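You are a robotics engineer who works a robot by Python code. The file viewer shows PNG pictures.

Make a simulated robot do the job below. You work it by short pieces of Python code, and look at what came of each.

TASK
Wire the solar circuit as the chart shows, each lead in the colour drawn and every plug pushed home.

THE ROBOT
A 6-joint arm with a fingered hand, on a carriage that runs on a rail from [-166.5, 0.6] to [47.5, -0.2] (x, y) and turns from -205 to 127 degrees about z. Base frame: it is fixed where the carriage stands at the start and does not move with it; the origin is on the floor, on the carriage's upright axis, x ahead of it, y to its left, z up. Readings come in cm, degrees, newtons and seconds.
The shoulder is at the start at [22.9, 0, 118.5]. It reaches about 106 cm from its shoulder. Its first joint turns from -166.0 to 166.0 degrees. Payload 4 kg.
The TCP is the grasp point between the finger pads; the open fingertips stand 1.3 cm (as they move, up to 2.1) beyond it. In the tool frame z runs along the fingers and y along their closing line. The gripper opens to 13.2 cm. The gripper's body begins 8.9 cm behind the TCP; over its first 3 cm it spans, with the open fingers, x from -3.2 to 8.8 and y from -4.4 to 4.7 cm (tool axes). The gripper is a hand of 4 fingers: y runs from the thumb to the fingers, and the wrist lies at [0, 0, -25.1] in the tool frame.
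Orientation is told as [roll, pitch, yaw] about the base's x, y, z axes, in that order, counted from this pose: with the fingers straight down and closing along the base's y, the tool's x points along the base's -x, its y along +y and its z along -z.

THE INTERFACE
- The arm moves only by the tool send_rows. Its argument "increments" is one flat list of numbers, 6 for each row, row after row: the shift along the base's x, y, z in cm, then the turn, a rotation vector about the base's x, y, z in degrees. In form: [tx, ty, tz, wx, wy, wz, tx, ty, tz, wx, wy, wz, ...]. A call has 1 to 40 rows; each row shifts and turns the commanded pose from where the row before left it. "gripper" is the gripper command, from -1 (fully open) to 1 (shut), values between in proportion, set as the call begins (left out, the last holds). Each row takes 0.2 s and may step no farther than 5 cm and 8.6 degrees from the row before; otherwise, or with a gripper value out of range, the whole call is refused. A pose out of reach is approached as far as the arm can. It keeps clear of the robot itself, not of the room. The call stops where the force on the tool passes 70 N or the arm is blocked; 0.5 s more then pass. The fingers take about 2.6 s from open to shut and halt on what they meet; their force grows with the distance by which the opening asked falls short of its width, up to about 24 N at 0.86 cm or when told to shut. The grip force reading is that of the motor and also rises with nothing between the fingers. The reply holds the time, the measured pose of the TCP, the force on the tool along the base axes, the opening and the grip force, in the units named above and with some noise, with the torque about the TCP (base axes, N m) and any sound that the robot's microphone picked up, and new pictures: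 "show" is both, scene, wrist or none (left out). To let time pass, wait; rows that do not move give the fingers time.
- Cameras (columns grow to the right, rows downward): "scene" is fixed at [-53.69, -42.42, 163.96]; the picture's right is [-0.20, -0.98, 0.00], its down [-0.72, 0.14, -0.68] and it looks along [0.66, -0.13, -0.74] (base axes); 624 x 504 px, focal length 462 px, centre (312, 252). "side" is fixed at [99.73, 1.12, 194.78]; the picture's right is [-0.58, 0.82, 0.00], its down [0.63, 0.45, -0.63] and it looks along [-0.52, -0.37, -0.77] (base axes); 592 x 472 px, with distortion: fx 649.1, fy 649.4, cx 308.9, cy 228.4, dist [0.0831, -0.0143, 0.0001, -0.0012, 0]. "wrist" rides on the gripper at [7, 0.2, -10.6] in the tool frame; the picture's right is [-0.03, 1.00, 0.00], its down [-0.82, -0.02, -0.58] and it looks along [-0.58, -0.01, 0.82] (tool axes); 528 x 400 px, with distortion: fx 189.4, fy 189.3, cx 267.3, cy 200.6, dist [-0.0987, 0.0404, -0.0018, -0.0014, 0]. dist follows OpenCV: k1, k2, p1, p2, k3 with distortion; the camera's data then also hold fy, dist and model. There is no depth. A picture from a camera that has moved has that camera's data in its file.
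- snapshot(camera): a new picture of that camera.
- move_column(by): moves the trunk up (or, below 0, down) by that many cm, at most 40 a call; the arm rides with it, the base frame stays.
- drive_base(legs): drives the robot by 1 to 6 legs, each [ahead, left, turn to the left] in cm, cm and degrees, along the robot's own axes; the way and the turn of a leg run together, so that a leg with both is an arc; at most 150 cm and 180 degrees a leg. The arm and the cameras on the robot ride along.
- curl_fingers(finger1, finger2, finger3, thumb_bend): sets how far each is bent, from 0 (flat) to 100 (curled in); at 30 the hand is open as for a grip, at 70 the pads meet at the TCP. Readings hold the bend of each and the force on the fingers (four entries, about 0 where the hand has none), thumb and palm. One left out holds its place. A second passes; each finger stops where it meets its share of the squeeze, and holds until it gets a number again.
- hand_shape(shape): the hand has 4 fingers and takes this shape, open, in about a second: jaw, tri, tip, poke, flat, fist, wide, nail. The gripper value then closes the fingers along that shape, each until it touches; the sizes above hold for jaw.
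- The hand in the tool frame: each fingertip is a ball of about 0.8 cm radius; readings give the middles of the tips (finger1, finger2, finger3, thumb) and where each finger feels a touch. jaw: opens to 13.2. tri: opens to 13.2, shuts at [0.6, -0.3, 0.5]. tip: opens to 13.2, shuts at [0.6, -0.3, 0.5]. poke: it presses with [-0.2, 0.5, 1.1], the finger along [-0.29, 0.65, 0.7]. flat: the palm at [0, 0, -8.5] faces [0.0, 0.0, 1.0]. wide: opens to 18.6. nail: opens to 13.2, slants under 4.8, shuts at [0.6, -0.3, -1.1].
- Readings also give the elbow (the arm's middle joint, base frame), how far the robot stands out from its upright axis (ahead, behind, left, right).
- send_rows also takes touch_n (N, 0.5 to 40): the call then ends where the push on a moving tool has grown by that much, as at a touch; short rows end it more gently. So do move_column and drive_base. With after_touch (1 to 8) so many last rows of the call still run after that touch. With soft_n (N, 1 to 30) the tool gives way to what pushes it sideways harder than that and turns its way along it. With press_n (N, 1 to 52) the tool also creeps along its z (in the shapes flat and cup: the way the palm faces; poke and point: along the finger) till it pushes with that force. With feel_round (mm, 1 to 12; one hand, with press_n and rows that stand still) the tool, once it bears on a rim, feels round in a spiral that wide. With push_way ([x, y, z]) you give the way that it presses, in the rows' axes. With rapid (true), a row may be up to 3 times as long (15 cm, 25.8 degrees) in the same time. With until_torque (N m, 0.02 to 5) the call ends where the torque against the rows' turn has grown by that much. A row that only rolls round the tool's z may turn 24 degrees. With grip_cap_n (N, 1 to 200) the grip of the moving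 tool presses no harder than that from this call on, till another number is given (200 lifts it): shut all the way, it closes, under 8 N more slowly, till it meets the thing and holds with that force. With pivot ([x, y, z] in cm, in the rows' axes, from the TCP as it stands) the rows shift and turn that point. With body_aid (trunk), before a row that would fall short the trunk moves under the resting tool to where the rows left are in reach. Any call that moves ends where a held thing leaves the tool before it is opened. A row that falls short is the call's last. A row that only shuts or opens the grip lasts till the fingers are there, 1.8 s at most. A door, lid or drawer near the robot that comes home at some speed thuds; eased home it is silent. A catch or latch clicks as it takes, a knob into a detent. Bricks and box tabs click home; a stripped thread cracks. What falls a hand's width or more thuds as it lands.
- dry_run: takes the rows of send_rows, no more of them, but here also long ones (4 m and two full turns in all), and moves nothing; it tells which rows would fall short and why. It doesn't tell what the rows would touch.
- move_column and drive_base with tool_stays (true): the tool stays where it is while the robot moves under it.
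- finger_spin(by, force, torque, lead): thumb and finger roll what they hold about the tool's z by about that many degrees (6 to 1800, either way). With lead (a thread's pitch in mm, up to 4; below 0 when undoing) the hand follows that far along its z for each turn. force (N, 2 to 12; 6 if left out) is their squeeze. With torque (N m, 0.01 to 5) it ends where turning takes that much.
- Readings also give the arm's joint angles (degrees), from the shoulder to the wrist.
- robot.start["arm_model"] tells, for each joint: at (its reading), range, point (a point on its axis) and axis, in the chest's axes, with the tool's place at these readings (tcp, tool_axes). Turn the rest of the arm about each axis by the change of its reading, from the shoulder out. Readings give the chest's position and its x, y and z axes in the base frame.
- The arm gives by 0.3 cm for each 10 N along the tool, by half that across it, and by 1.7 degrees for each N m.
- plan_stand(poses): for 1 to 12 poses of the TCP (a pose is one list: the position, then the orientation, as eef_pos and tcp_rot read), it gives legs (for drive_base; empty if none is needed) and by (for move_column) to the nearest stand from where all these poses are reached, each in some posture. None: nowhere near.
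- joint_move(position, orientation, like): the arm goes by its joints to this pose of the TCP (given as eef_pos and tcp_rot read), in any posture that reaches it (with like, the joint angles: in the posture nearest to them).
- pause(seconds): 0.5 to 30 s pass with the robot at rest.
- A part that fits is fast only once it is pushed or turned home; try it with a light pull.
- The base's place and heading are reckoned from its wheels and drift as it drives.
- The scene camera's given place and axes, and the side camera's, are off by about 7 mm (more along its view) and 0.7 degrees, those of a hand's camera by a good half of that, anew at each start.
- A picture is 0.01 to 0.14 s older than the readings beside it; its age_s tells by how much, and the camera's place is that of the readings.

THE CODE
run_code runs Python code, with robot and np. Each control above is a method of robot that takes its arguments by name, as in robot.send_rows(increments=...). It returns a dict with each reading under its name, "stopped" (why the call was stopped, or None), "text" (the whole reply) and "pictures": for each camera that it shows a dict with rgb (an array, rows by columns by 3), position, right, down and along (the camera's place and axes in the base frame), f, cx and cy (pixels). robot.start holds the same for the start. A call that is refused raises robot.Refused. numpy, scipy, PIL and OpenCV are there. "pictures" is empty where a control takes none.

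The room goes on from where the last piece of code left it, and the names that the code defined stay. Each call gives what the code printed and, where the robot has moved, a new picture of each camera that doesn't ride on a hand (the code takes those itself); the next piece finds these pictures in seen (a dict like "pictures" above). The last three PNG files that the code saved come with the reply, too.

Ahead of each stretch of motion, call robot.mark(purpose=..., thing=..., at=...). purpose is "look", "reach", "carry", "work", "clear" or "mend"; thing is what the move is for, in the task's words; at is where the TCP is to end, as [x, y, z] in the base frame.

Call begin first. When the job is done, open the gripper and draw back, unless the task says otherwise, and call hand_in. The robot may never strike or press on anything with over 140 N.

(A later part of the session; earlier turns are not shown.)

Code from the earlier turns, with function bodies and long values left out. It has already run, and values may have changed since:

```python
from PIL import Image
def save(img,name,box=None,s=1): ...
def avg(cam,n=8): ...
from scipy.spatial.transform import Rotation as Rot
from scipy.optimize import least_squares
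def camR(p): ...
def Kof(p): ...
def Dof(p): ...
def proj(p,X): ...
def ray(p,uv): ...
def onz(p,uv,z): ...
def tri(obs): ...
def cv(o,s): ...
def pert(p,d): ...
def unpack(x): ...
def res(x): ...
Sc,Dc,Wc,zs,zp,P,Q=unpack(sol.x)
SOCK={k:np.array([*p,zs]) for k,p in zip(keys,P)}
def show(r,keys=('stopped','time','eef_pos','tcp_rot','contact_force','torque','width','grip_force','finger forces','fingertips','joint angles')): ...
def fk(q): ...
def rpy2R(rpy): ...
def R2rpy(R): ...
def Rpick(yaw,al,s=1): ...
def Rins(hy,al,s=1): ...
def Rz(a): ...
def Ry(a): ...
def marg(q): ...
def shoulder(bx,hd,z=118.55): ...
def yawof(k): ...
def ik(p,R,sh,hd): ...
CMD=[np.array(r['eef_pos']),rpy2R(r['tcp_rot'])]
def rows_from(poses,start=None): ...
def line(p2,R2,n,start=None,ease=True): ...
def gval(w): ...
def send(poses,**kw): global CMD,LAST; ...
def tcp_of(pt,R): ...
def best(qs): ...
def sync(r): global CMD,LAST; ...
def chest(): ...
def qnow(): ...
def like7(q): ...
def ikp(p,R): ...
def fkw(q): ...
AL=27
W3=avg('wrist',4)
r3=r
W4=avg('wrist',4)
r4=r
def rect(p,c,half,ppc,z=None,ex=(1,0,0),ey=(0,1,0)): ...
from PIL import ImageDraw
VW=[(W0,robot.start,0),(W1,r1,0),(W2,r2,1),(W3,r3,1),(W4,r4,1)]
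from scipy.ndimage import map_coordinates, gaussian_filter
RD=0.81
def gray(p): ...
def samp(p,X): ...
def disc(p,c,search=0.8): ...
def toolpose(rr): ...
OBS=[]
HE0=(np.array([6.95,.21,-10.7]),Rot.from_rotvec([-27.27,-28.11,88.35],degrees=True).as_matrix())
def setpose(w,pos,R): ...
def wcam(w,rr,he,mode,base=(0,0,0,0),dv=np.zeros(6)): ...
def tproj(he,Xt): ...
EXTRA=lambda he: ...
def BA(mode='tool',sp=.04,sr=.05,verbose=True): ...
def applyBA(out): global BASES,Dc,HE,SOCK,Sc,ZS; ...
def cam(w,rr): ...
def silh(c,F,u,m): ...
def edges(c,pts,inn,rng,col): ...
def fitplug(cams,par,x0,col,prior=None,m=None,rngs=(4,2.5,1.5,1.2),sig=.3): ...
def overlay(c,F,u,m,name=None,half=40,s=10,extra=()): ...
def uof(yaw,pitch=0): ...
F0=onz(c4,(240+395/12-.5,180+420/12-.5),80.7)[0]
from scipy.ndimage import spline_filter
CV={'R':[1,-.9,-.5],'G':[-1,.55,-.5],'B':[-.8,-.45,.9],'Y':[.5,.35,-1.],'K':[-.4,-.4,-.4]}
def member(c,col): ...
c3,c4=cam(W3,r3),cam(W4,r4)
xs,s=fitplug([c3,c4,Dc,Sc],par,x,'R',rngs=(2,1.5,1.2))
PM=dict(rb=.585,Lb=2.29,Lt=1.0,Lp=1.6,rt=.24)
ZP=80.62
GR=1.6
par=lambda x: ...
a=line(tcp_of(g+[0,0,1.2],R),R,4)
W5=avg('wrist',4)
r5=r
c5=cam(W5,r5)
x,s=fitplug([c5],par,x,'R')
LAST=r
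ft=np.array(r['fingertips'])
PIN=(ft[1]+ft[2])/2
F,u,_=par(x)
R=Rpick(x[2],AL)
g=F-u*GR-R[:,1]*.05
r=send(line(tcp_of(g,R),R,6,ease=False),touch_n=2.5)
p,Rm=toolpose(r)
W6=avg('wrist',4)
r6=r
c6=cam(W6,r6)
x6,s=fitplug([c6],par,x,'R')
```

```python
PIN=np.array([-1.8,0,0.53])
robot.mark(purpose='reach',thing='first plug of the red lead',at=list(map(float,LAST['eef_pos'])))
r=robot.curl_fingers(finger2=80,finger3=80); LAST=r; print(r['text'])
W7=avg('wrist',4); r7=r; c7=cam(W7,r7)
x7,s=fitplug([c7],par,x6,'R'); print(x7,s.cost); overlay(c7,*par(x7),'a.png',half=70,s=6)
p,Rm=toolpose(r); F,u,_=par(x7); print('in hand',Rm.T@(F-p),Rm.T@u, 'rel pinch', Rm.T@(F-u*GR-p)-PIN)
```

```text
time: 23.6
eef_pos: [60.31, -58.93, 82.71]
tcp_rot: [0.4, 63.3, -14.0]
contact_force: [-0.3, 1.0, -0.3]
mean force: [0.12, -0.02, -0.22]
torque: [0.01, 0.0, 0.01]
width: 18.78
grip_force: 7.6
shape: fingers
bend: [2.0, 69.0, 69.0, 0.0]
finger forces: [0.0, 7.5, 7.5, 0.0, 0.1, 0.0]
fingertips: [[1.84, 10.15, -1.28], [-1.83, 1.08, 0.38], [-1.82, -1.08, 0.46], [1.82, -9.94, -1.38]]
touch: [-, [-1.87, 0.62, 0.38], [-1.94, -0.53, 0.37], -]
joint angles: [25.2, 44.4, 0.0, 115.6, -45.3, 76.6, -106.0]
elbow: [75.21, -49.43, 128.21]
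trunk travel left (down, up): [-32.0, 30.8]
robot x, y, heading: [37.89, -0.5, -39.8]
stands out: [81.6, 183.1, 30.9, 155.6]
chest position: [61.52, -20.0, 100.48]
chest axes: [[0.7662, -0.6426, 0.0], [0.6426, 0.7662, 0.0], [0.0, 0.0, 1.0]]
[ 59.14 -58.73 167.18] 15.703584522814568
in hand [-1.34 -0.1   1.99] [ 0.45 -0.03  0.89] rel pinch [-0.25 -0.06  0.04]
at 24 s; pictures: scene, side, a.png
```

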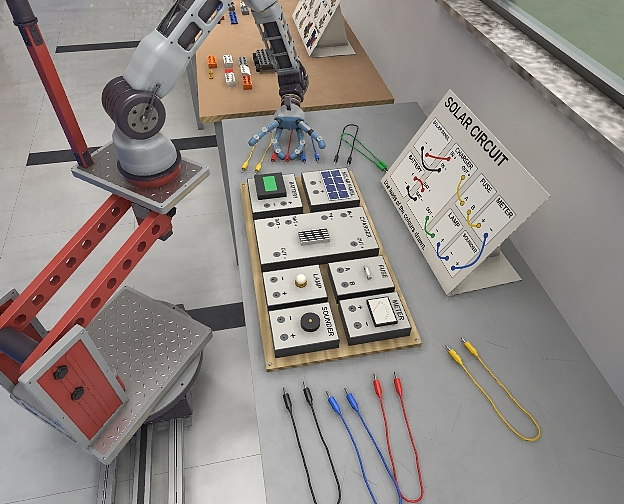

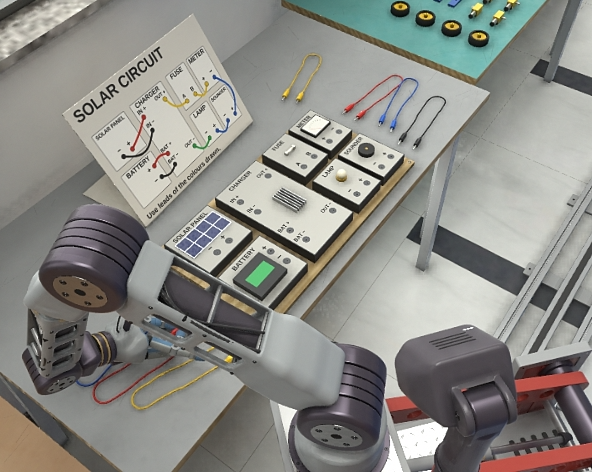

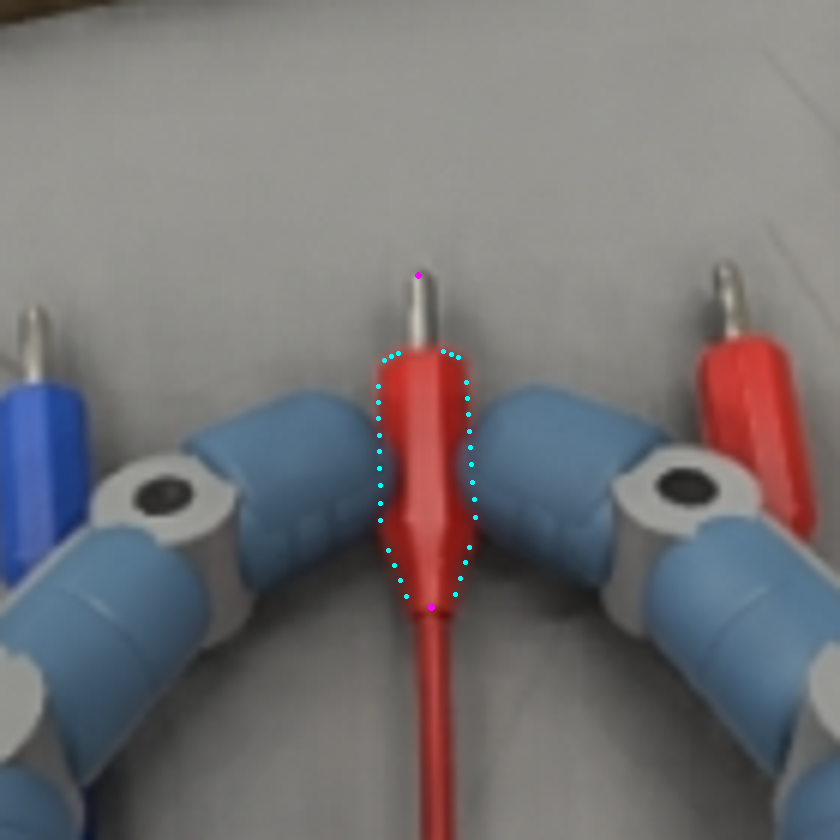

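```python
d=cv((140,95),4)
def bb(uvs,z): P=np.array([onz(Dc,d(*u),z)[0] for u in uvs]); return [P[:,0].min(),P[:,0].max(),P[:,1].min(),P[:,1].max(),z]
BOX={'battery':bb([(477,628),(590,698),(488,810),(372,738)],85.8),'sink':bb([(568,370),(667,425),(630,462),(530,405)],85.5),
'meter':bb([(706,78),(762,110),(706,165),(645,130)],85.2),'fuse':bb([(625,205),(610,198),(575,235),(590,243)],85.2),
'lamp':[8.4,10.9,-55.2,-52.7,86.9],'sounder':[-3.1,.9,-55.9,-51.9,85.45],'solar':bb([(290,467),(364,508),(218,653),(140,605)],84.6),
'modules':[-6.3,48.6,-74.6,-45.2,ZS],'board':[-8,50.4,-76.3,-43.6,81.3],'table':[-45,85,-111,-40,80.04]}
for k,v in BOX.items(): print(k,np.array(v))
def seg(a,b,r,n=5): return [(*(np.array(a)+(np.array(b)-a)*t),r) for t in np.linspace(0,1,n)]
HAND=[]
for sg in(1,-1):
    HAND+=seg([1.8,sg*10.1,-1.3],[1.8,sg*9.3,-3.4],.9,3)+seg([1.8,sg*9.3,-3.4],[1.8,sg*3.6,-9],1.15,7)
    HAND+=seg([-1.8,sg*1.6,.5],[-1.8,sg*3.4,-.9],.85,3)+seg([-1.8,sg*3.4,-.9],[-1.8,sg*4.7,-3.6],1.,3)+seg([-1.8,sg*4.7,-3.6],[-1.8,sg*3.5,-9],1.15,5)
    for xx in(-1.6,1.6): HAND+=seg([xx,sg*2.7,-10.4],[xx,sg*2.7,-13],2.,2)
HAND+=[(7.4,.2,-11,1.7),(5,.2,-12,1.2),(-3.6,0,-12,1.2),(0,0,-17,3.8),(0,0,-21,4.8),(0,0,-25.1,6.5)]
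HAND=np.array(HAND); PLUGGED={}
CH=[np.array(x) for x in([45.7,-98.6,106.6],[3.5,-101.1,106.6],[44.9,-83.6,80.1],[2.5,-86.1,80.1])]
def clear(p,R,skip=(),tips=True):
    Hh=HAND if tips else HAND[~((HAND[:,0]==-1.8)&(HAND[:,2]>-1))]
    C=p+Hh[:,:3]@R.T; rr=Hh[:,3]; out={}
    for k,(x0,x1,y0,y1,z1) in BOX.items():
        if k in skip: continue
        dd=np.c_[np.maximum(np.maximum(x0-C[:,0],C[:,0]-x1),0),np.maximum(np.maximum(y0-C[:,1],C[:,1]-y1),0),np.maximum(C[:,2]-z1,0)]
        out[k]=(np.linalg.norm(dd,axis=1)-rr).min()
    for k in PLUGGED:
        if k in skip: continue
        s=SOCK[k]; dd=np.c_[C[:,:2]-s[:2],np.maximum(C[:,2]-(ZS+4.3),0)]; out['plug '+k]=(np.linalg.norm(dd,axis=1)-rr-.6).min()
    e1=CH[3]-CH[2]; e2=CH[0]-CH[2]; a=np.clip((C-CH[2])@e1/(e1@e1),0,1); b=np.clip((C-CH[2])@e2/(e2@e2),0,1)
    out['chart']=(np.linalg.norm(C-(CH[2]+a[:,None]*e1+b[:,None]*e2),axis=1)-rr).min()
    return out
def worst(o,n=2): return [(k,round(float(v),1)) for k,v in sorted(o.items(),key=lambda t:t[1])[:n]]
def hscan(k,hs=range(-30,200,15),al=None,sh=None):
    for hy in hs:
        R=Rins(hy,al or AL); p=tcp_of(SOCK[k]+[0,0,GR],R)
        q=ikp(p,R) if sh is None else next((q for q in ik(p,R,*sh) if q[4]>0),None)
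        print(k,hy,None if q is None else np.round(q).astype(int),worst(clear(p,R,skip=('modules','table','board',k))))
hscan('S+',range(0,130,15)); hscan('IN+',range(0,130,15))
```

```text
battery [ 38.72  47.32 -55.39 -47.85  85.8 ]
sink [ 21.01  24.55 -62.9  -55.71  85.5 ]
meter [ -4.34   2.2  -71.23 -66.33  85.2 ]
fuse [  7.94  11.78 -69.4  -68.08  85.2 ]
lamp [  8.4  10.9 -55.2 -52.7  86.9]
sounder [ -3.1    0.9  -55.9  -51.9   85.45]
solar [ 35.16  47.26 -71.59 -66.08  84.6 ]
modules [ -6.3   48.6  -74.6  -45.2   84.26]
board [ -8.   50.4 -76.3 -43.6  81.3]
table [ -45.     85.   -111.    -40.     80.04]
S+ 0 [ 62  24 124 -48  37  29] [('battery', -0.8), ('solar', 0.8)]
S+ 15 [ 64  21 129 -58  28  23] [('battery', -0.8), ('solar', 0.5)]
S+ 30 [ 67  19 134 -69  20  18] [('battery', 0.1), ('solar', 0.5)]
S+ 45 [ 71  17 137 -83  11  15] [('solar', 1.2), ('battery', 2.0)]
S+ 60 [  76   16  138 -127    2   40] [('solar', 1.4), ('battery', 3.5)]
S+ 75 [ 82  17 138  91   7 164] [('solar', 1.7), ('battery', 4.5)]
S+ 90 [ 87  18 135  74  16 164] [('solar', 2.1), ('battery', 2.6)]
S+ 105 [ 90  20 131  62  25 159] [('battery', 0.6), ('solar', 1.7)]
S+ 120 [ 92  23 126  52  33 153] [('battery', -0.8), ('solar', 1.4)]
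IN+ 0 [ 72  31 110 -45  37  14] [('solar', 4.9), ('sink', 4.9)]
IN+ 15 [ 74  28 116 -50  28   5] [('solar', 4.1), ('sink', 4.1)]
IN+ 30 [ 77  26 120 -53  18  -8] [('sink', 2.2), ('solar', 2.8)]
IN+ 45 [ 81  25 122 -44   9 -33] [('sink', -0.4), ('solar', 0.8)]
IN+ 60 [  85   25  123   20    6 -115] [('sink', -0.5), ('solar', 0.4)]
IN+ 75 [  89   25  121   52   14 -163] [('sink', -0.3), ('solar', 0.4)]
IN+ 90 [  93   27  118   52   23 -179] [('solar', 1.2), ('sink', 1.3)]
IN+ 105 [ 95  30 113  47  32 170] [('solar', 2.8), ('sink', 3.0)]
IN+ 120 [ 97  33 107  42  42 161] [('solar', 3.2), ('battery', 4.4)]
at 24 s; pictures: none, as the robot has not moved
```

```python
from scipy.interpolate import PchipInterpolator
def st2pose(s): R=Rins(s[3],s[4]); return tcp_of(s[:3],R),R
def pose2st(p,R,hnear=None):
    h=np.degrees(np.arctan2(R[0,1],-R[1,1])); t=np.degrees(np.arctan2(-R[2,0],-R[2,2]))
    if hnear is not None: h=hnear+(h-hnear+180)%360-180
    return np.r_[p+R@PIN,h,t]
print(pose2st(*st2pose([1,2,3,40,27])),pose2st(*st2pose([1,2,3,165,-63])))
def path(wps,vmax=4.2,wmax=7.8,hnear=None,start=None):
    s0=pose2st(*(start or CMD),hnear=wps[0][3] if hnear is None else hnear); Wp=np.array([s0]+[list(w) for w in wps],float)
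    def dist(a,b):
        (p,R),(p2,R2)=st2pose(a),st2pose(b); return max(np.linalg.norm(p2-p)/vmax,np.degrees(Rot.from_matrix(R2@R.T).magnitude())/wmax,1e-3)
    t=np.r_[0,np.cumsum([max(dist(a,b),abs(a[3]-b[3])/wmax) for a,b in zip(Wp[:-1],Wp[1:])])]
    f=PchipInterpolator(t,Wp) if len(Wp)>2 else (lambda x:Wp[0]+(Wp[1]-Wp[0])*(np.asarray(x)/t[-1])[...,None])
    tt=np.linspace(0,t[-1],300); Sx=f(tt); L=np.r_[0,np.cumsum([dist(a,b)-0 for a,b in zip(Sx[:-1],Sx[1:])])]
    n=int(np.ceil(L[-1]+1.0)); wts=np.ones(n)
    if n>=3: wts[0]=wts[-1]=.5
    return [st2pose(s) for s in f(np.interp(np.cumsum(wts)/wts.sum()*L[-1],L,tt))]
def check(poses,skip=(),verbose=False,sh=None):
    q=qnow(); out=[]; mc={}
    for p,R in poses:
        qs=ik(p,R,*(sh or chest()))
        if not qs: print('UNREACHABLE',p); return False
        for x in qs:
            for j in(3,5): x[j]=q[j]+(x[j]-q[j]+180)%360-180
        q2=min(qs,key=lambda x:np.abs(x-q).sum()); out.append((marg(q2),np.abs(q2-q).max(),q2[4])); q=q2
        o=clear(p,R,skip,tips=False)
        for k,v in o.items(): mc[k]=min(mc.get(k,99),v)
        if verbose: print(pose2st(p,R),np.round(q).astype(int),worst(o))
    out=np.array(out); print('rows',len(poses),'margin',out[:,0].min().round(),'max step',out[:,1].max().round(),'min|J5|',np.abs(out[:,2]).min().round(),'end',np.round(q).astype(int),worst(mc,3))
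    return out[:,0].min()>2
S=SOCK['S+']; s0=pose2st(*CMD); print(s0)
P=path([[s0[0]-.5,s0[1],84.5,s0[3],s0[4]],[53,-61,93,110,-30],[43,-63.4,93.5,52,12],[S[0],S[1],ZS+GR+1.6+1.8,40,27]])
check(P,verbose=True); print(robot.dry_run(increments=rows_from(P))['text'])
```

```text
[ 1.  2.  3. 40. 27.] [  1.   2.   3. 165. -63.]
[ 60.65 -59.01  80.85 165.64 -63.3 ]
[ 60.42 -59.01  82.86 165.64 -63.3 ] [  26   42  116  -45   78 -107] [('table', 3.1), ('board', 8.5)]
[ 59.32 -59.08  86.67 163.48 -62.06] [  28   37  117  -44   80 -111] [('table', 6.9), ('modules', 9.2)]
[ 58.31 -59.31  88.68 157.   -58.33] [  32   34  114  -40   82 -113] [('table', 9.1), ('modules', 9.2)]
[ 57.54 -59.53  89.86 150.53 -54.57] [  35   32  112  -36   82 -115] [('modules', 9.3), ('solar', 9.5)]
[ 56.85 -59.76  90.73 144.08 -50.79] [  38   31  110  -32   83 -115] [('solar', 9.6), ('modules', 9.7)]
[ 56.18 -59.99  91.42 137.64 -46.99] [  42   29  109  -28   83 -115] [('solar', 9.9), ('modules', 10.1)]
[ 55.51 -60.22  91.97 131.21 -43.16] [  45   28  108  -24   82 -115] [('modules', 10.0), ('solar', 10.3)]
[ 54.82 -60.45  92.4  124.81 -39.29] [  48   27  107  -20   81 -113] [('modules', 10.0), ('solar', 10.4)]
[ 54.1  -60.68  92.74 118.44 -35.37] [  51   26  107  -17   80 -112] [('modules', 10.1), ('solar', 10.4)]
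[ 53.3  -60.92  92.96 112.11 -31.37] [  54   24  107  -14   78 -110] [('modules', 10.2), ('solar', 10.3)]
[ 52.39 -61.17  93.06 105.84 -27.29] [  57   23  108  -11   75 -108] [('modules', 10.3), ('solar', 10.3)]
[ 51.46 -61.46  93.15  99.55 -23.25] [  60   21  109   -8   72 -106] [('modules', 10.5), ('solar', 10.5)]
[ 50.52 -61.77  93.23  93.25 -19.21] [  63   20  110   -5   69 -103] [('battery', 10.3), ('modules', 10.6)]
[ 49.56 -62.1   93.3   86.98 -15.14] [  65   18  111   -3   65 -100] [('battery', 9.8), ('modules', 10.7)]
[ 48.58 -62.42  93.36  80.76 -10.98] [ 67  17 113  -2  61 -96] [('battery', 9.4), ('modules', 10.7)]
[ 47.55 -62.72  93.41  74.62  -6.71] [ 68  15 115   0  56 -92] [('battery', 9.0), ('modules', 10.5)]
[ 46.48 -62.98  93.45  68.59  -2.29] [ 69  13 118   0  51 -88] [('battery', 8.7), ('modules', 10.3)]
[ 45.36 -63.2   93.48  62.71   2.34] [ 70  12 120   0  46 -83] [('battery', 8.5), ('modules', 10.0)]
[ 44.17 -63.35  93.49  57.04   7.22] [ 71  10 123  -2  40 -76] [('battery', 8.2), ('modules', 9.7)]
[ 42.91 -63.4   93.49  51.63  12.38] [ 71   9 125  -7  34 -67] [('battery', 7.9), ('modules', 9.4)]
[ 41.51 -63.41  92.41  46.69  17.99] [ 70   9 129 -16  26 -53] [('battery', 6.6), ('modules', 7.9)]
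[ 40.01 -63.42  90.32  42.18  23.96] [ 70  11 133 -38  18 -27] [('battery', 4.5), ('modules', 5.4)]
[ 39.24 -63.42  89.26  40.    27.  ] [ 69  13 135 -57  16  -6] [('battery', 3.6), ('solar', 4.0)]
rows 23 margin 12.0 max step 27.0 min|J5| 16.0 end [ 69  13 135 -57  16  -6] [('table', 3.1), ('battery', 3.6), ('solar', 4.0)]
every row is in reach
fingertips at the last pose, as now bent (base frame): [[49.0, -68.7, 89.3], [40.1, -64.2, 89.4], [38.7, -62.6, 89.4], [36.0, -53.1, 89.4]]
at 24 s; pictures: scene, side
```

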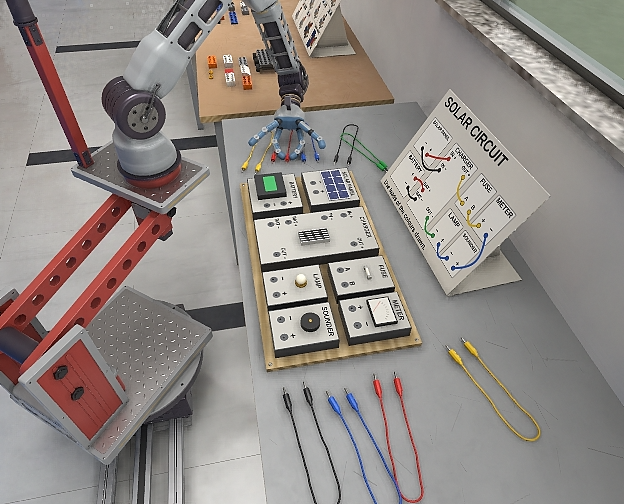

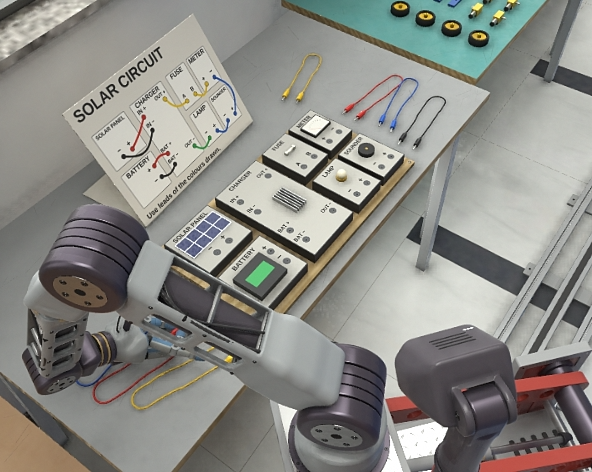

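```python
robot.mark(purpose='carry',thing='red lead, plug for SOLAR PANEL +',at=list(map(float,P[-1][0])))
r=send(P[:11]); show(r); W8=avg('wrist',3); r8=r
if r['grip_force']>3 and not r['stopped']:
    r=send(P[11:]); print(r['text'])
W9=avg('wrist',6); r9=r
save(W8['rgb'],'a.png',None,2); save(W9['rgb'],'b.png',None,2)
save(avg('scene',3)['rgb'],'c.png',(230,90,410,240),6)
```

```text
{'stopped': None, 'time': 26.2, 'eef_pos': [52.08, -60.05, 94.33], 'tcp_rot': [-0.1, 27.1, -74.2], 'contact_force': [0.2, -0.3, -0.1], 'torque': [-0.01, 0.0, -0.01], 'width': 18.78, 'grip_force': 7.5, 'finger forces': [0.0, 7.4, 7.4, 0.1, 0.0, 0.0], 'fingertips': [[1.84, 10.15, -1.28], [-1.83, 1.08, 0.38], [-1.82, -1.08, 0.46], [1.82, -9.94, -1.38]], 'joint angles': [56.9, 22.8, 0.0, 107.5, -10.7, 75.1, -107.7]}
time: 29.7
eef_pos: [40.76, -62.19, 88.94]
tcp_rot: [-0.2, -27.2, -139.7]
contact_force: [-0.1, 0.7, -0.6]
torque: [-0.02, -0.02, 0.0]
width: 18.78
grip_force: 6.9
shape: fingers
bend: [2.0, 69.0, 69.0, 0.0]
finger forces: [0.0, 7.2, 6.8, 0.1, 0.0, 0.0]
fingertips: [[1.84, 10.15, -1.28], [-1.83, 1.08, 0.38], [-1.82, -1.08, 0.46], [1.82, -9.94, -1.38]]
touch: [-, [-1.86, 0.5, 0.48], [-2.03, -0.65, 0.47], -]
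joint angles: [68.8, 13.0, 0.0, 134.8, -58.9, 16.2, -4.0]
elbow: [57.25, -32.56, 140.7]
joints allow a turn about the tool's z of: [180.0, -170.0]
trunk travel left (down, up): [-32.0, 30.8]
robot x, y, heading: [37.89, -0.5, -39.8]
stands out: [53.8, 183.1, 30.9, 155.6]
chest position: [61.52, -20.0, 100.48]
chest axes: [[0.7662, -0.6426, 0.0], [0.6426, 0.7662, 0.0], [0.0, 0.0, 1.0]]
at 30 s; pictures: scene, side, a.png, b.png, c.png
```

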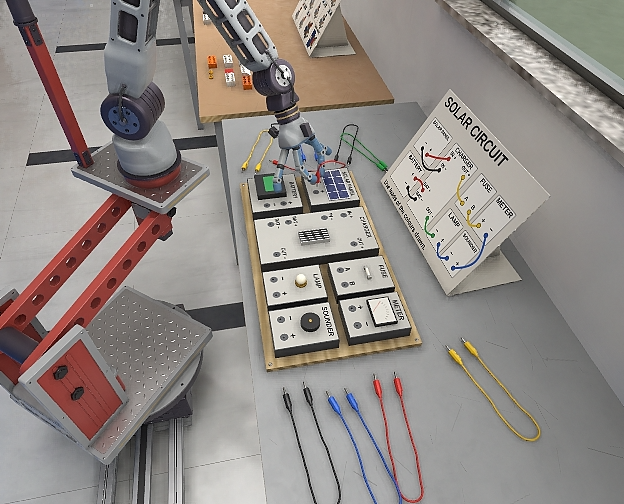

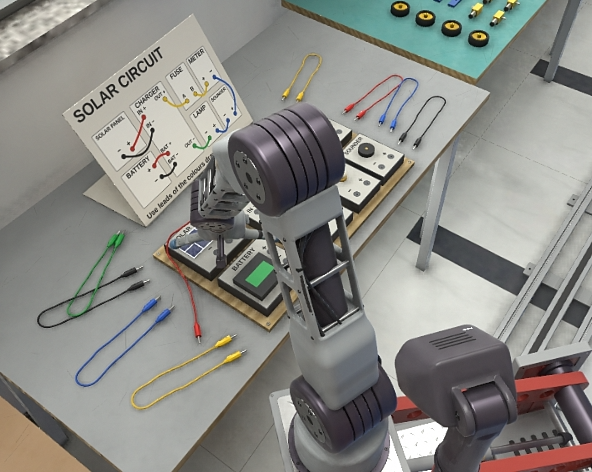

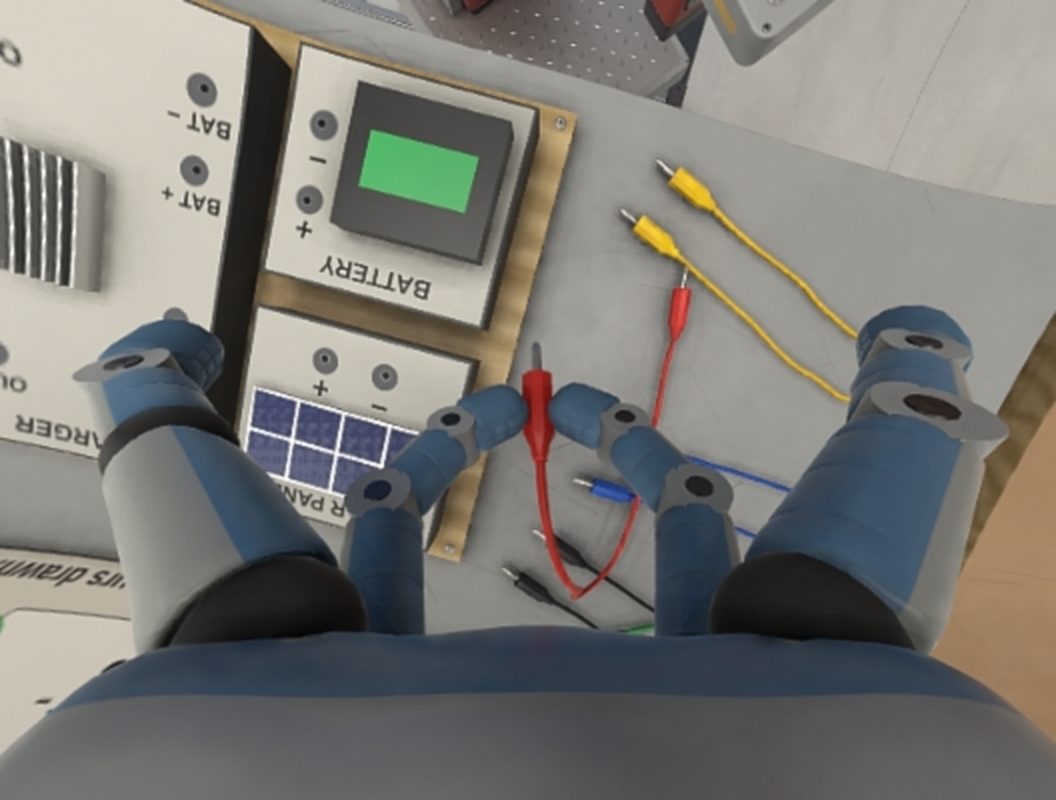

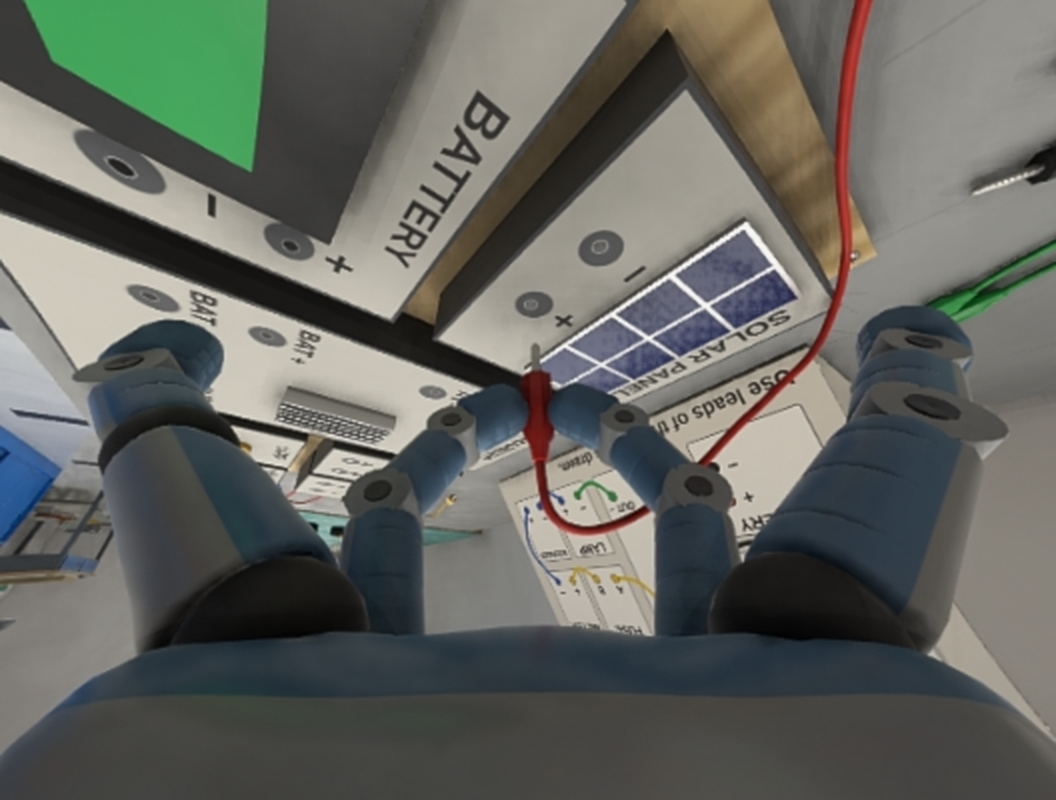

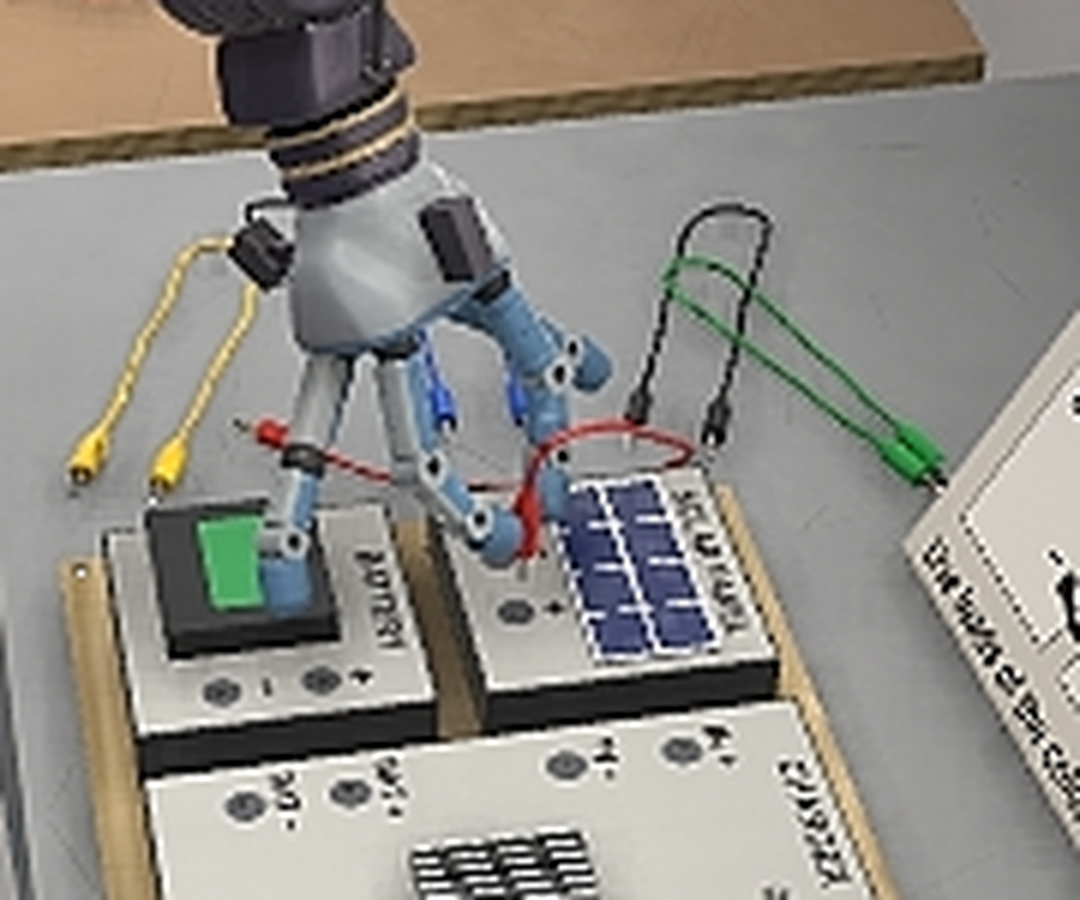

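```python
def addview(w,rr,b,ks=None,search=.6):
    c=wcam(w,rr,HE,'tool'); o={}
    for k in ks or SOCK:
        if k in PLUGGED: continue
        d=disc(c,SOCK[k],search)
        if d and d[1]<.05 and abs(d[2]-RD)<.09: o[k]=proj(c,d[0])[0]
    VW.append((w,rr,b)); OBS.append(o); print('added',list(o))
addview(W8,r8,1); addview(W9,r9,1); out=BA(); applyBA(out); print(out[5])
c8,c9=cam(W8,r8),cam(W9,r9)
ks=['S+','S-','B+','B-','CB+','CB-','IN-']
im=np.vstack([np.hstack([rect(w,SOCK[k],1.3,60) for k in ks]) for w in (c8,c9,c4,Sc)])
im=np.clip((im.astype(float)-40)*1.7,0,255).astype(np.uint8); Image.fromarray(im).save('a.png')
save(W9['rgb'],'b.png',(238,135,298,245),9)
for k in ks:
    print(k,[None if d is None else np.round(d[0]-SOCK[k],2)[:2].tolist()+[round(d[2],2)] for d in (disc(c8,SOCK[k]),disc(c9,SOCK[k]))])
```

```text
added ['S-', 'S+', 'B-', 'B+', 'CB-', 'CB+']
added ['S-', 'S+', 'CB-', 'CB+', 'IN-', 'FA']
cost 34.1 n 274 he [-0.45 -0.14 -0.09  0.03  0.16 -0.35] +- [0.04 0.03 0.08 0.03 0.04 0.05] z 84.21 0.05 base [-0.01 -0.03  0.03]
[[ 0.   -0.    0.04 -0.   -0.01  0.03]
 [-0.    0.01 -0.02  0.01 -0.   -0.03]
 [ 0.03  0.06 -0.02  0.07 -0.   -0.02]
 [ 0.05 -0.    0.01 -0.   -0.08 -0.09]
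 [-0.04 -0.01 -0.02 -0.    0.04  0.05]
 [-0.02 -0.01  0.06  0.03  0.09  0.11]
 [-0.02 -0.04 -0.03 -0.04  0.01  0.03]]
S+ [[0.07, 0.06, 0.82], [-0.02, 0.06, 0.83]]
S- [[0.05, 0.05, 0.82], [-0.0, 0.07, 0.83]]
B+ [[0.11, 0.03, 0.83], None]
B- [[0.13, 0.02, 0.82], None]
CB+ [[0.15, 0.05, 0.83], [-0.03, 0.1, 0.83]]
CB- [[0.17, 0.04, 0.83], [-0.04, 0.11, 0.83]]
IN- [None, [-0.03, 0.08, 0.83]]
at 30 s; pictures: a.png, b.png
```

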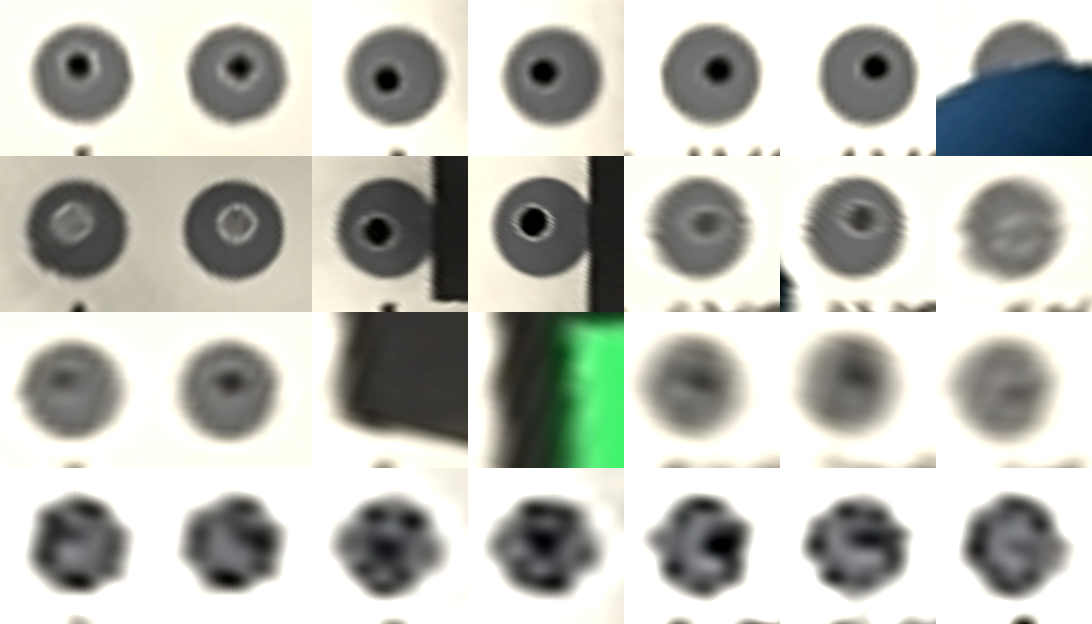

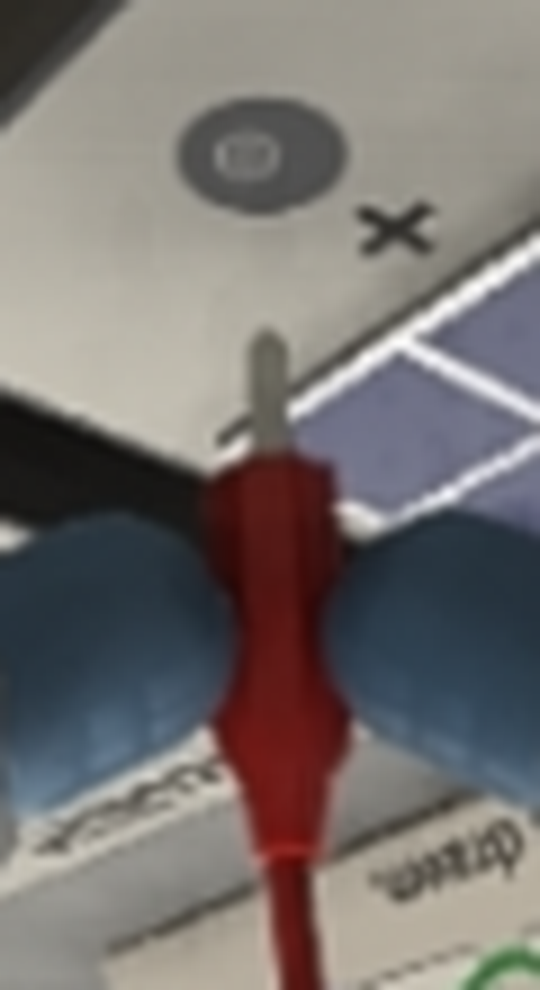

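```python
def hole(c,cen):
    g=np.arange(-.44,.441,.04); D=np.array([(a,b,0) for a in g for b in g if np.hypot(a,b)<=.44]); rad=np.hypot(D[:,0],D[:,1]); bins=(rad/.055).astype(int)
    best=None
    def score(o):
        v=samp(c,cen+o+D); m=np.bincount(bins,v)/np.bincount(bins); return ((m[bins]-v.mean())**2).sum()-((v-m[bins])**2).sum()*.5, 1-((v-m[bins])**2).sum()/((v-v.mean())**2).sum()
    o=np.zeros(3)
    for step,n in((.05,4),(.015,3)):
        cand=[o+[i*step,j*step,0] for i in range(-n,n+1) for j in range(-n,n+1)]; cand=[x for x in cand if np.hypot(*x[:2])<.27]
        sc_=[score(x) for x in cand]; i=int(np.argmax([s[0] for s in sc_])); o=cand[i]
    return o,sc_[i][1]
_sf={}
def samp(p,X):
    if 'gs' not in p: p['gs']=spline_filter(gray(p),3,mode='nearest')
    uv=proj(p,X.reshape(-1,3)); return map_coordinates(p['gs'],[uv[:,1],uv[:,0]],order=3,mode='nearest',prefilter=False).reshape(X.shape[:-1])
HO={k:[] for k in SOCK}
def holes(w,rr,ks=None,maxd=38):
    c=cam(w,rr)
    for k in ks or SOCK:
        dist=np.linalg.norm(SOCK[k]-c['position'])
        if k in PLUGGED or dist>maxd: continue
        d=disc(c,SOCK[k])
        if d and d[1]<.05:
            o,q=hole(c,d[0]); 
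            if q>.45: HO[k].append((o[0],o[1],q,dist))
for w,rr,b in VW: holes(w,rr)
for k in HO: print(k,np.round(HO[k],2).tolist())
def toolcam(w): return setpose({k:v for k,v in w.items()},HE0[0]+HE[:3],HE0[1]@Rot.from_rotvec(HE[3:6],degrees=True).as_matrix())
def inhand_par(x):
    # x: distance of the body's front ahead of the pinch, lateral, side angle, pitch (from tool z toward x), offset across
    th,ps=np.radians([x[3],x[2]]); u=np.array([np.sin(th)*np.cos(ps),np.sin(ps),np.cos(th)*np.cos(ps)]); n=np.array([np.cos(th),0,-np.sin(th)])
    return PIN+[0,x[1],0]+n*x[4]+u*x[0],u,PM
def rgbsamp(c,uv):
    return np.stack([map_coordinates(c['rgb'][...,i].astype(np.float32),[uv[...,1],uv[...,0]],order=3,mode='nearest') for i in range(3)],-1)
def absedges(c,pts,inn,rng):
    P=proj(c,pts); n=P-proj(c,inn); n/=np.linalg.norm(n,axis=1)[:,None]
    ts=np.arange(-rng-1.5,rng+1.51,.125); v=rgbsamp(c,P[:,None]+n[:,None]*ts[None,:,None]); g=np.linalg.norm(v[:,8:]-v[:,:-8],axis=-1)/np.median(gray(c))*.9; tt=ts[4:-4]
    g2=np.where(np.abs(tt)<=rng,g,-9); j=g2.argmax(1); w=g[np.arange(len(g)),j]; out=[]
    for i in range(len(g)):
        lo,hi=max(j[i]-6,0),min(j[i]+7,len(tt)); gg=np.clip(g[i,lo:hi]-.5*w[i],0,None); out.append((gg*tt[lo:hi]).sum()/(gg.sum()+1e-9))
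    return P+n*np.array(out)[:,None],n,w
def silh2(c,F,u,m,g):
    v=c['position']-(F-u*m['Lb']/2); a=v-(v@u)*u; dist=np.linalg.norm(a); a/=dist; b=np.cross(u,a); pts=[]; inn=[]
    def ring(s,r,th): return F-u*s+r*(np.cos(th)*a+np.sin(th)*b)
    t0=np.arccos(m['rb']/dist)
    for sg in(1,-1):
        for s in (.15,.3,.45,.6): pts.append(ring(s,m['rb'],sg*t0)); inn.append(F-u*s)
        for f in (.3,.45,.6,.75,.88):
            s=m['Lb']+f*m['Lt']; pts.append(ring(s,m['rb']+(m['rt']-m['rb'])*f,sg*t0)); inn.append(F-u*(s-.15))
        for s in (-.6,-.8,-1.,-1.2): pts.append(ring(s,.2,sg*np.pi/2)); inn.append(F-u*s)
    for th in np.radians([-55,-42,-30,30,42,55]): pts.append(ring(0,m['rb'],th)); inn.append(pts[-1]-u*.3)
    tip=F+u*(m['Lp']-.2); los=(tip-c['position'])/np.linalg.norm(tip-c['position']); e=u-(u@los)*los; e/=np.linalg.norm(e)
    for k in range(3): pts.append(tip+e*.2); inn.append(tip)
    return np.array(pts),np.array(inn)
def inhand(w,x0,sig=(1,1,20,2,.04),rngs=(2.5,1.5,1.),name=None):
    c=toolcam(w); x=np.array(x0,float)
    for rng in rngs:
        Q,n,wt=absedges(c,*silh2(c,*inhand_par(x),x[0]),rng)
        f=lambda y:np.r_[((proj(c,silh2(c,*inhand_par(y),x[0])[0])-Q)*n).sum(1)*np.clip(wt/.2,0,1)/.35,(y-x0)/sig]
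        s=least_squares(f,x,loss='cauchy',f_scale=1.2); x=s.x
    F,u,m=inhand_par(x); im=overlay(c,F,u,m,None,half=40,s=7,extra=[]); 
    u0=proj(c,F-u*.8)[0]; o=np.array([int(u0[0]-40),int(u0[1]-40)]); im=Image.fromarray(c['rgb']).crop((*o,*(o+80))).resize((560,560),Image.BICUBIC); d=ImageDraw.Draw(im)
    for q in (proj(c,silh2(c,F,u,m,0)[0])-o+.5)*7: d.ellipse([q[0]-1.5,q[1]-1.5,q[0]+1.5,q[1]+1.5],fill=(0,255,255))
    if name: im.save(name)
    return x,s.cost,im
def from_table(F,u,rr):
    p,R=toolpose(rr); Ft=R.T@(F-p)-PIN; ut=R.T@u; th=np.degrees(np.arctan2(ut[0],ut[2])); n=np.array([np.cos(np.radians(th)),0,-np.sin(np.radians(th))])
    a=Ft@ut; return np.array([a,(Ft-ut*a)[1],np.degrees(np.arcsin(ut[1])),th,Ft@n])
c7=cam(W7,r7); x7,s=fitplug([c7],par,x7,'R'); xh0=from_table(*par(x7)[:2],r7); print(xh0)
ims=[]
for w in (W7,W8,W9):
    xh,cost,im=inhand(w,xh0); F,u,_=inhand_par(xh); print(xh,round(cost,1),'tip',F+u*1.6); ims.append(np.array(im))
Image.fromarray(np.hstack(ims)).save('a.png')
```

```text
S- [[0.04, 0.12, 0.9, 28.92], [0.05, 0.14, 0.94, 24.69], [0.05, 0.12, 0.83, 15.08]]
S+ [[-0.14, 0.17, 0.76, 32.22], [-0.06, 0.14, 0.91, 26.32], [-0.08, 0.12, 0.83, 16.97]]
B- [[-0.14, 0.04, 0.97, 34.99], [-0.17, 0.07, 0.96, 29.01]]
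B+ [[-0.15, -0.05, 0.95, 36.25], [-0.17, -0.06, 0.96, 27.95]]
CB- [[0.17, 0.12, 0.95, 32.27], [0.12, 0.15, 0.96, 33.35], [0.1, 0.15, 0.87, 23.38]]
CB+ [[0.18, 0.08, 0.82, 33.66], [0.13, 0.08, 0.97, 32.43], [0.1, 0.06, 0.85, 22.79]]
IN- [[-0.02, 0.15, 0.5, 24.18]]
IN+ []
O+ []
O- [[-0.15, 0.13, 0.71, 35.74], [-0.12, 0.14, 0.95, 31.13], [-0.12, 0.14, 0.95, 30.88]]
FA [[0.08, 0.1, 0.89, 35.87], [-0.15, 0.14, 0.55, 37.67]]
FB []
L- [[0.08, 0.12, 0.94, 33.45], [0.1, 0.12, 0.93, 30.17], [0.1, 0.13, 0.96, 31.5]]
L+ [[-0.06, 0.13, 0.96, 33.24], [-0.08, 0.12, 0.96, 30.61]]
M+ []
M- []
N- []
N+ []
[ 1.5  -0.04 -1.5  26.7  -0.24]
[ 1.51 -0.04 -0.89 24.69 -0.25] 13.9 tip [-0.73 -0.08  3.45]
[ 1.5  -0.02 -1.12 29.62 -0.26] 5.8 tip [-0.49 -0.09  3.35]
[ 1.49 -0.04 -1.97 28.19 -0.26] 14.1 tip [-0.57 -0.15  3.38]
at 30 s; pictures: a.png
```

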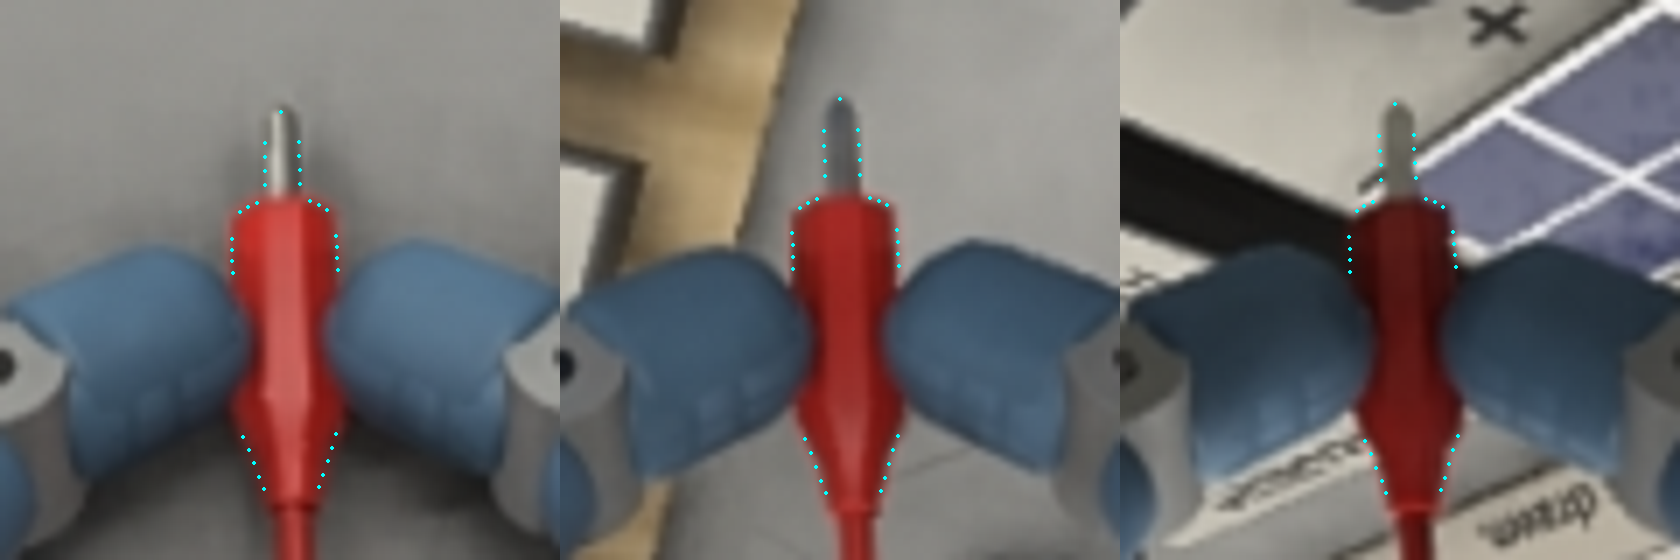

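```python
def hoff(k):
    a=np.array(HO[k]); w=a[:,2]**4/a[:,3]**2; return np.r_[(a[:,:2]*w[:,None]).sum(0)/w.sum(),0]
def upright(xh,h):
    """tool orientation with the held plug pointing straight down, hand toward h"""
    F,u,_=inhand_par(xh); R=Rins(h,xh[3]); v=R@u; ax=np.cross(v,[0,0,-1.]); return Rot.from_rotvec(ax).as_matrix()@R
def tipT(xh): F,u,_=inhand_par(xh); return F+u*PM['Lp']
p,R=toolpose(r9); tipw=p+R@tipT(xh); print('tip',tipw,'scene px',proj(Sc,tipw),proj(Sc,p+R@inhand_par(xh)[0]), tri([(Sc,(316.7,185.8)),(c9,(267.17,171.5))]))
k='S+'; H=disc(c9,SOCK[k])[0]+hoff(k); print('hole',H)
R2=upright(xh,40); p2=H+[0,0,.4]-R2@tipT(xh)
robot.mark(purpose='carry',thing='red lead, plug for SOLAR PANEL +',at=list(map(float,p2)))
r=send(line(p2,R2,3)+[(p2,R2)]); show(r)
Wa=avg('wrist',6); ra=r; ca=cam(Wa,ra); Sa=avg('scene',6)
xh,cost,im=inhand(Wa,np.r_[xh[:3],27.5,-.24]); print(xh,cost); im.save('a.png')
p,R=toolpose(r); tipw=p+R@tipT(xh); d=disc(ca,SOCK[k]); print('tip',tipw,'disc',d,'axis',R@inhand_par(xh)[1])
Sa=setpose(Sa,Sc['position'],camR(Sc)); F,u,_=inhand_par(xh); overlay(Sa,p+R@F,R@u,PM,'b.png',half=18,s=24,extra=[H])
```

```text
tip [ 39.09 -63.4   86.2 ] scene px [[316.08 186.05]] [[316.43 181.12]] (array([ 39.11, -63.5 ,  86.19]), [0.07938972741114422, 0.07938972741116648])
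hole [ 39.15 -63.15  84.21]
{'stopped': None, 'time': 30.7, 'eef_pos': [41.02, -61.79, 87.26], 'tcp_rot': [2.0, -28.3, -140.9], 'contact_force': [-0.7, 0.1, -0.3], 'torque': [0.04, -0.02, -0.02], 'width': 18.78, 'grip_force': 7.3, 'finger forces': [0.0, 7.1, 6.8, 0.0, 0.0, 0.1], 'fingertips': [[1.84, 10.15, -1.28], [-1.83, 1.08, 0.38], [-1.82, -1.08, 0.46], [1.82, -9.94, -1.38]], 'joint angles': [69.4, 14.3, 0.0, 137.4, -78.1, 12.9, 16.0]}
[ 1.59 -0.03 -1.78 31.4  -0.55] 8.789693724183666
tip [ 39.3  -63.18  84.43] disc (array([ 39.43, -63.21,  84.21]), 0.019813113135585654, 0.8207476304433725, 45) axis [ 0.04  0.03 -1.  ]
at 31 s; pictures: scene, side, a.png, b.png
```

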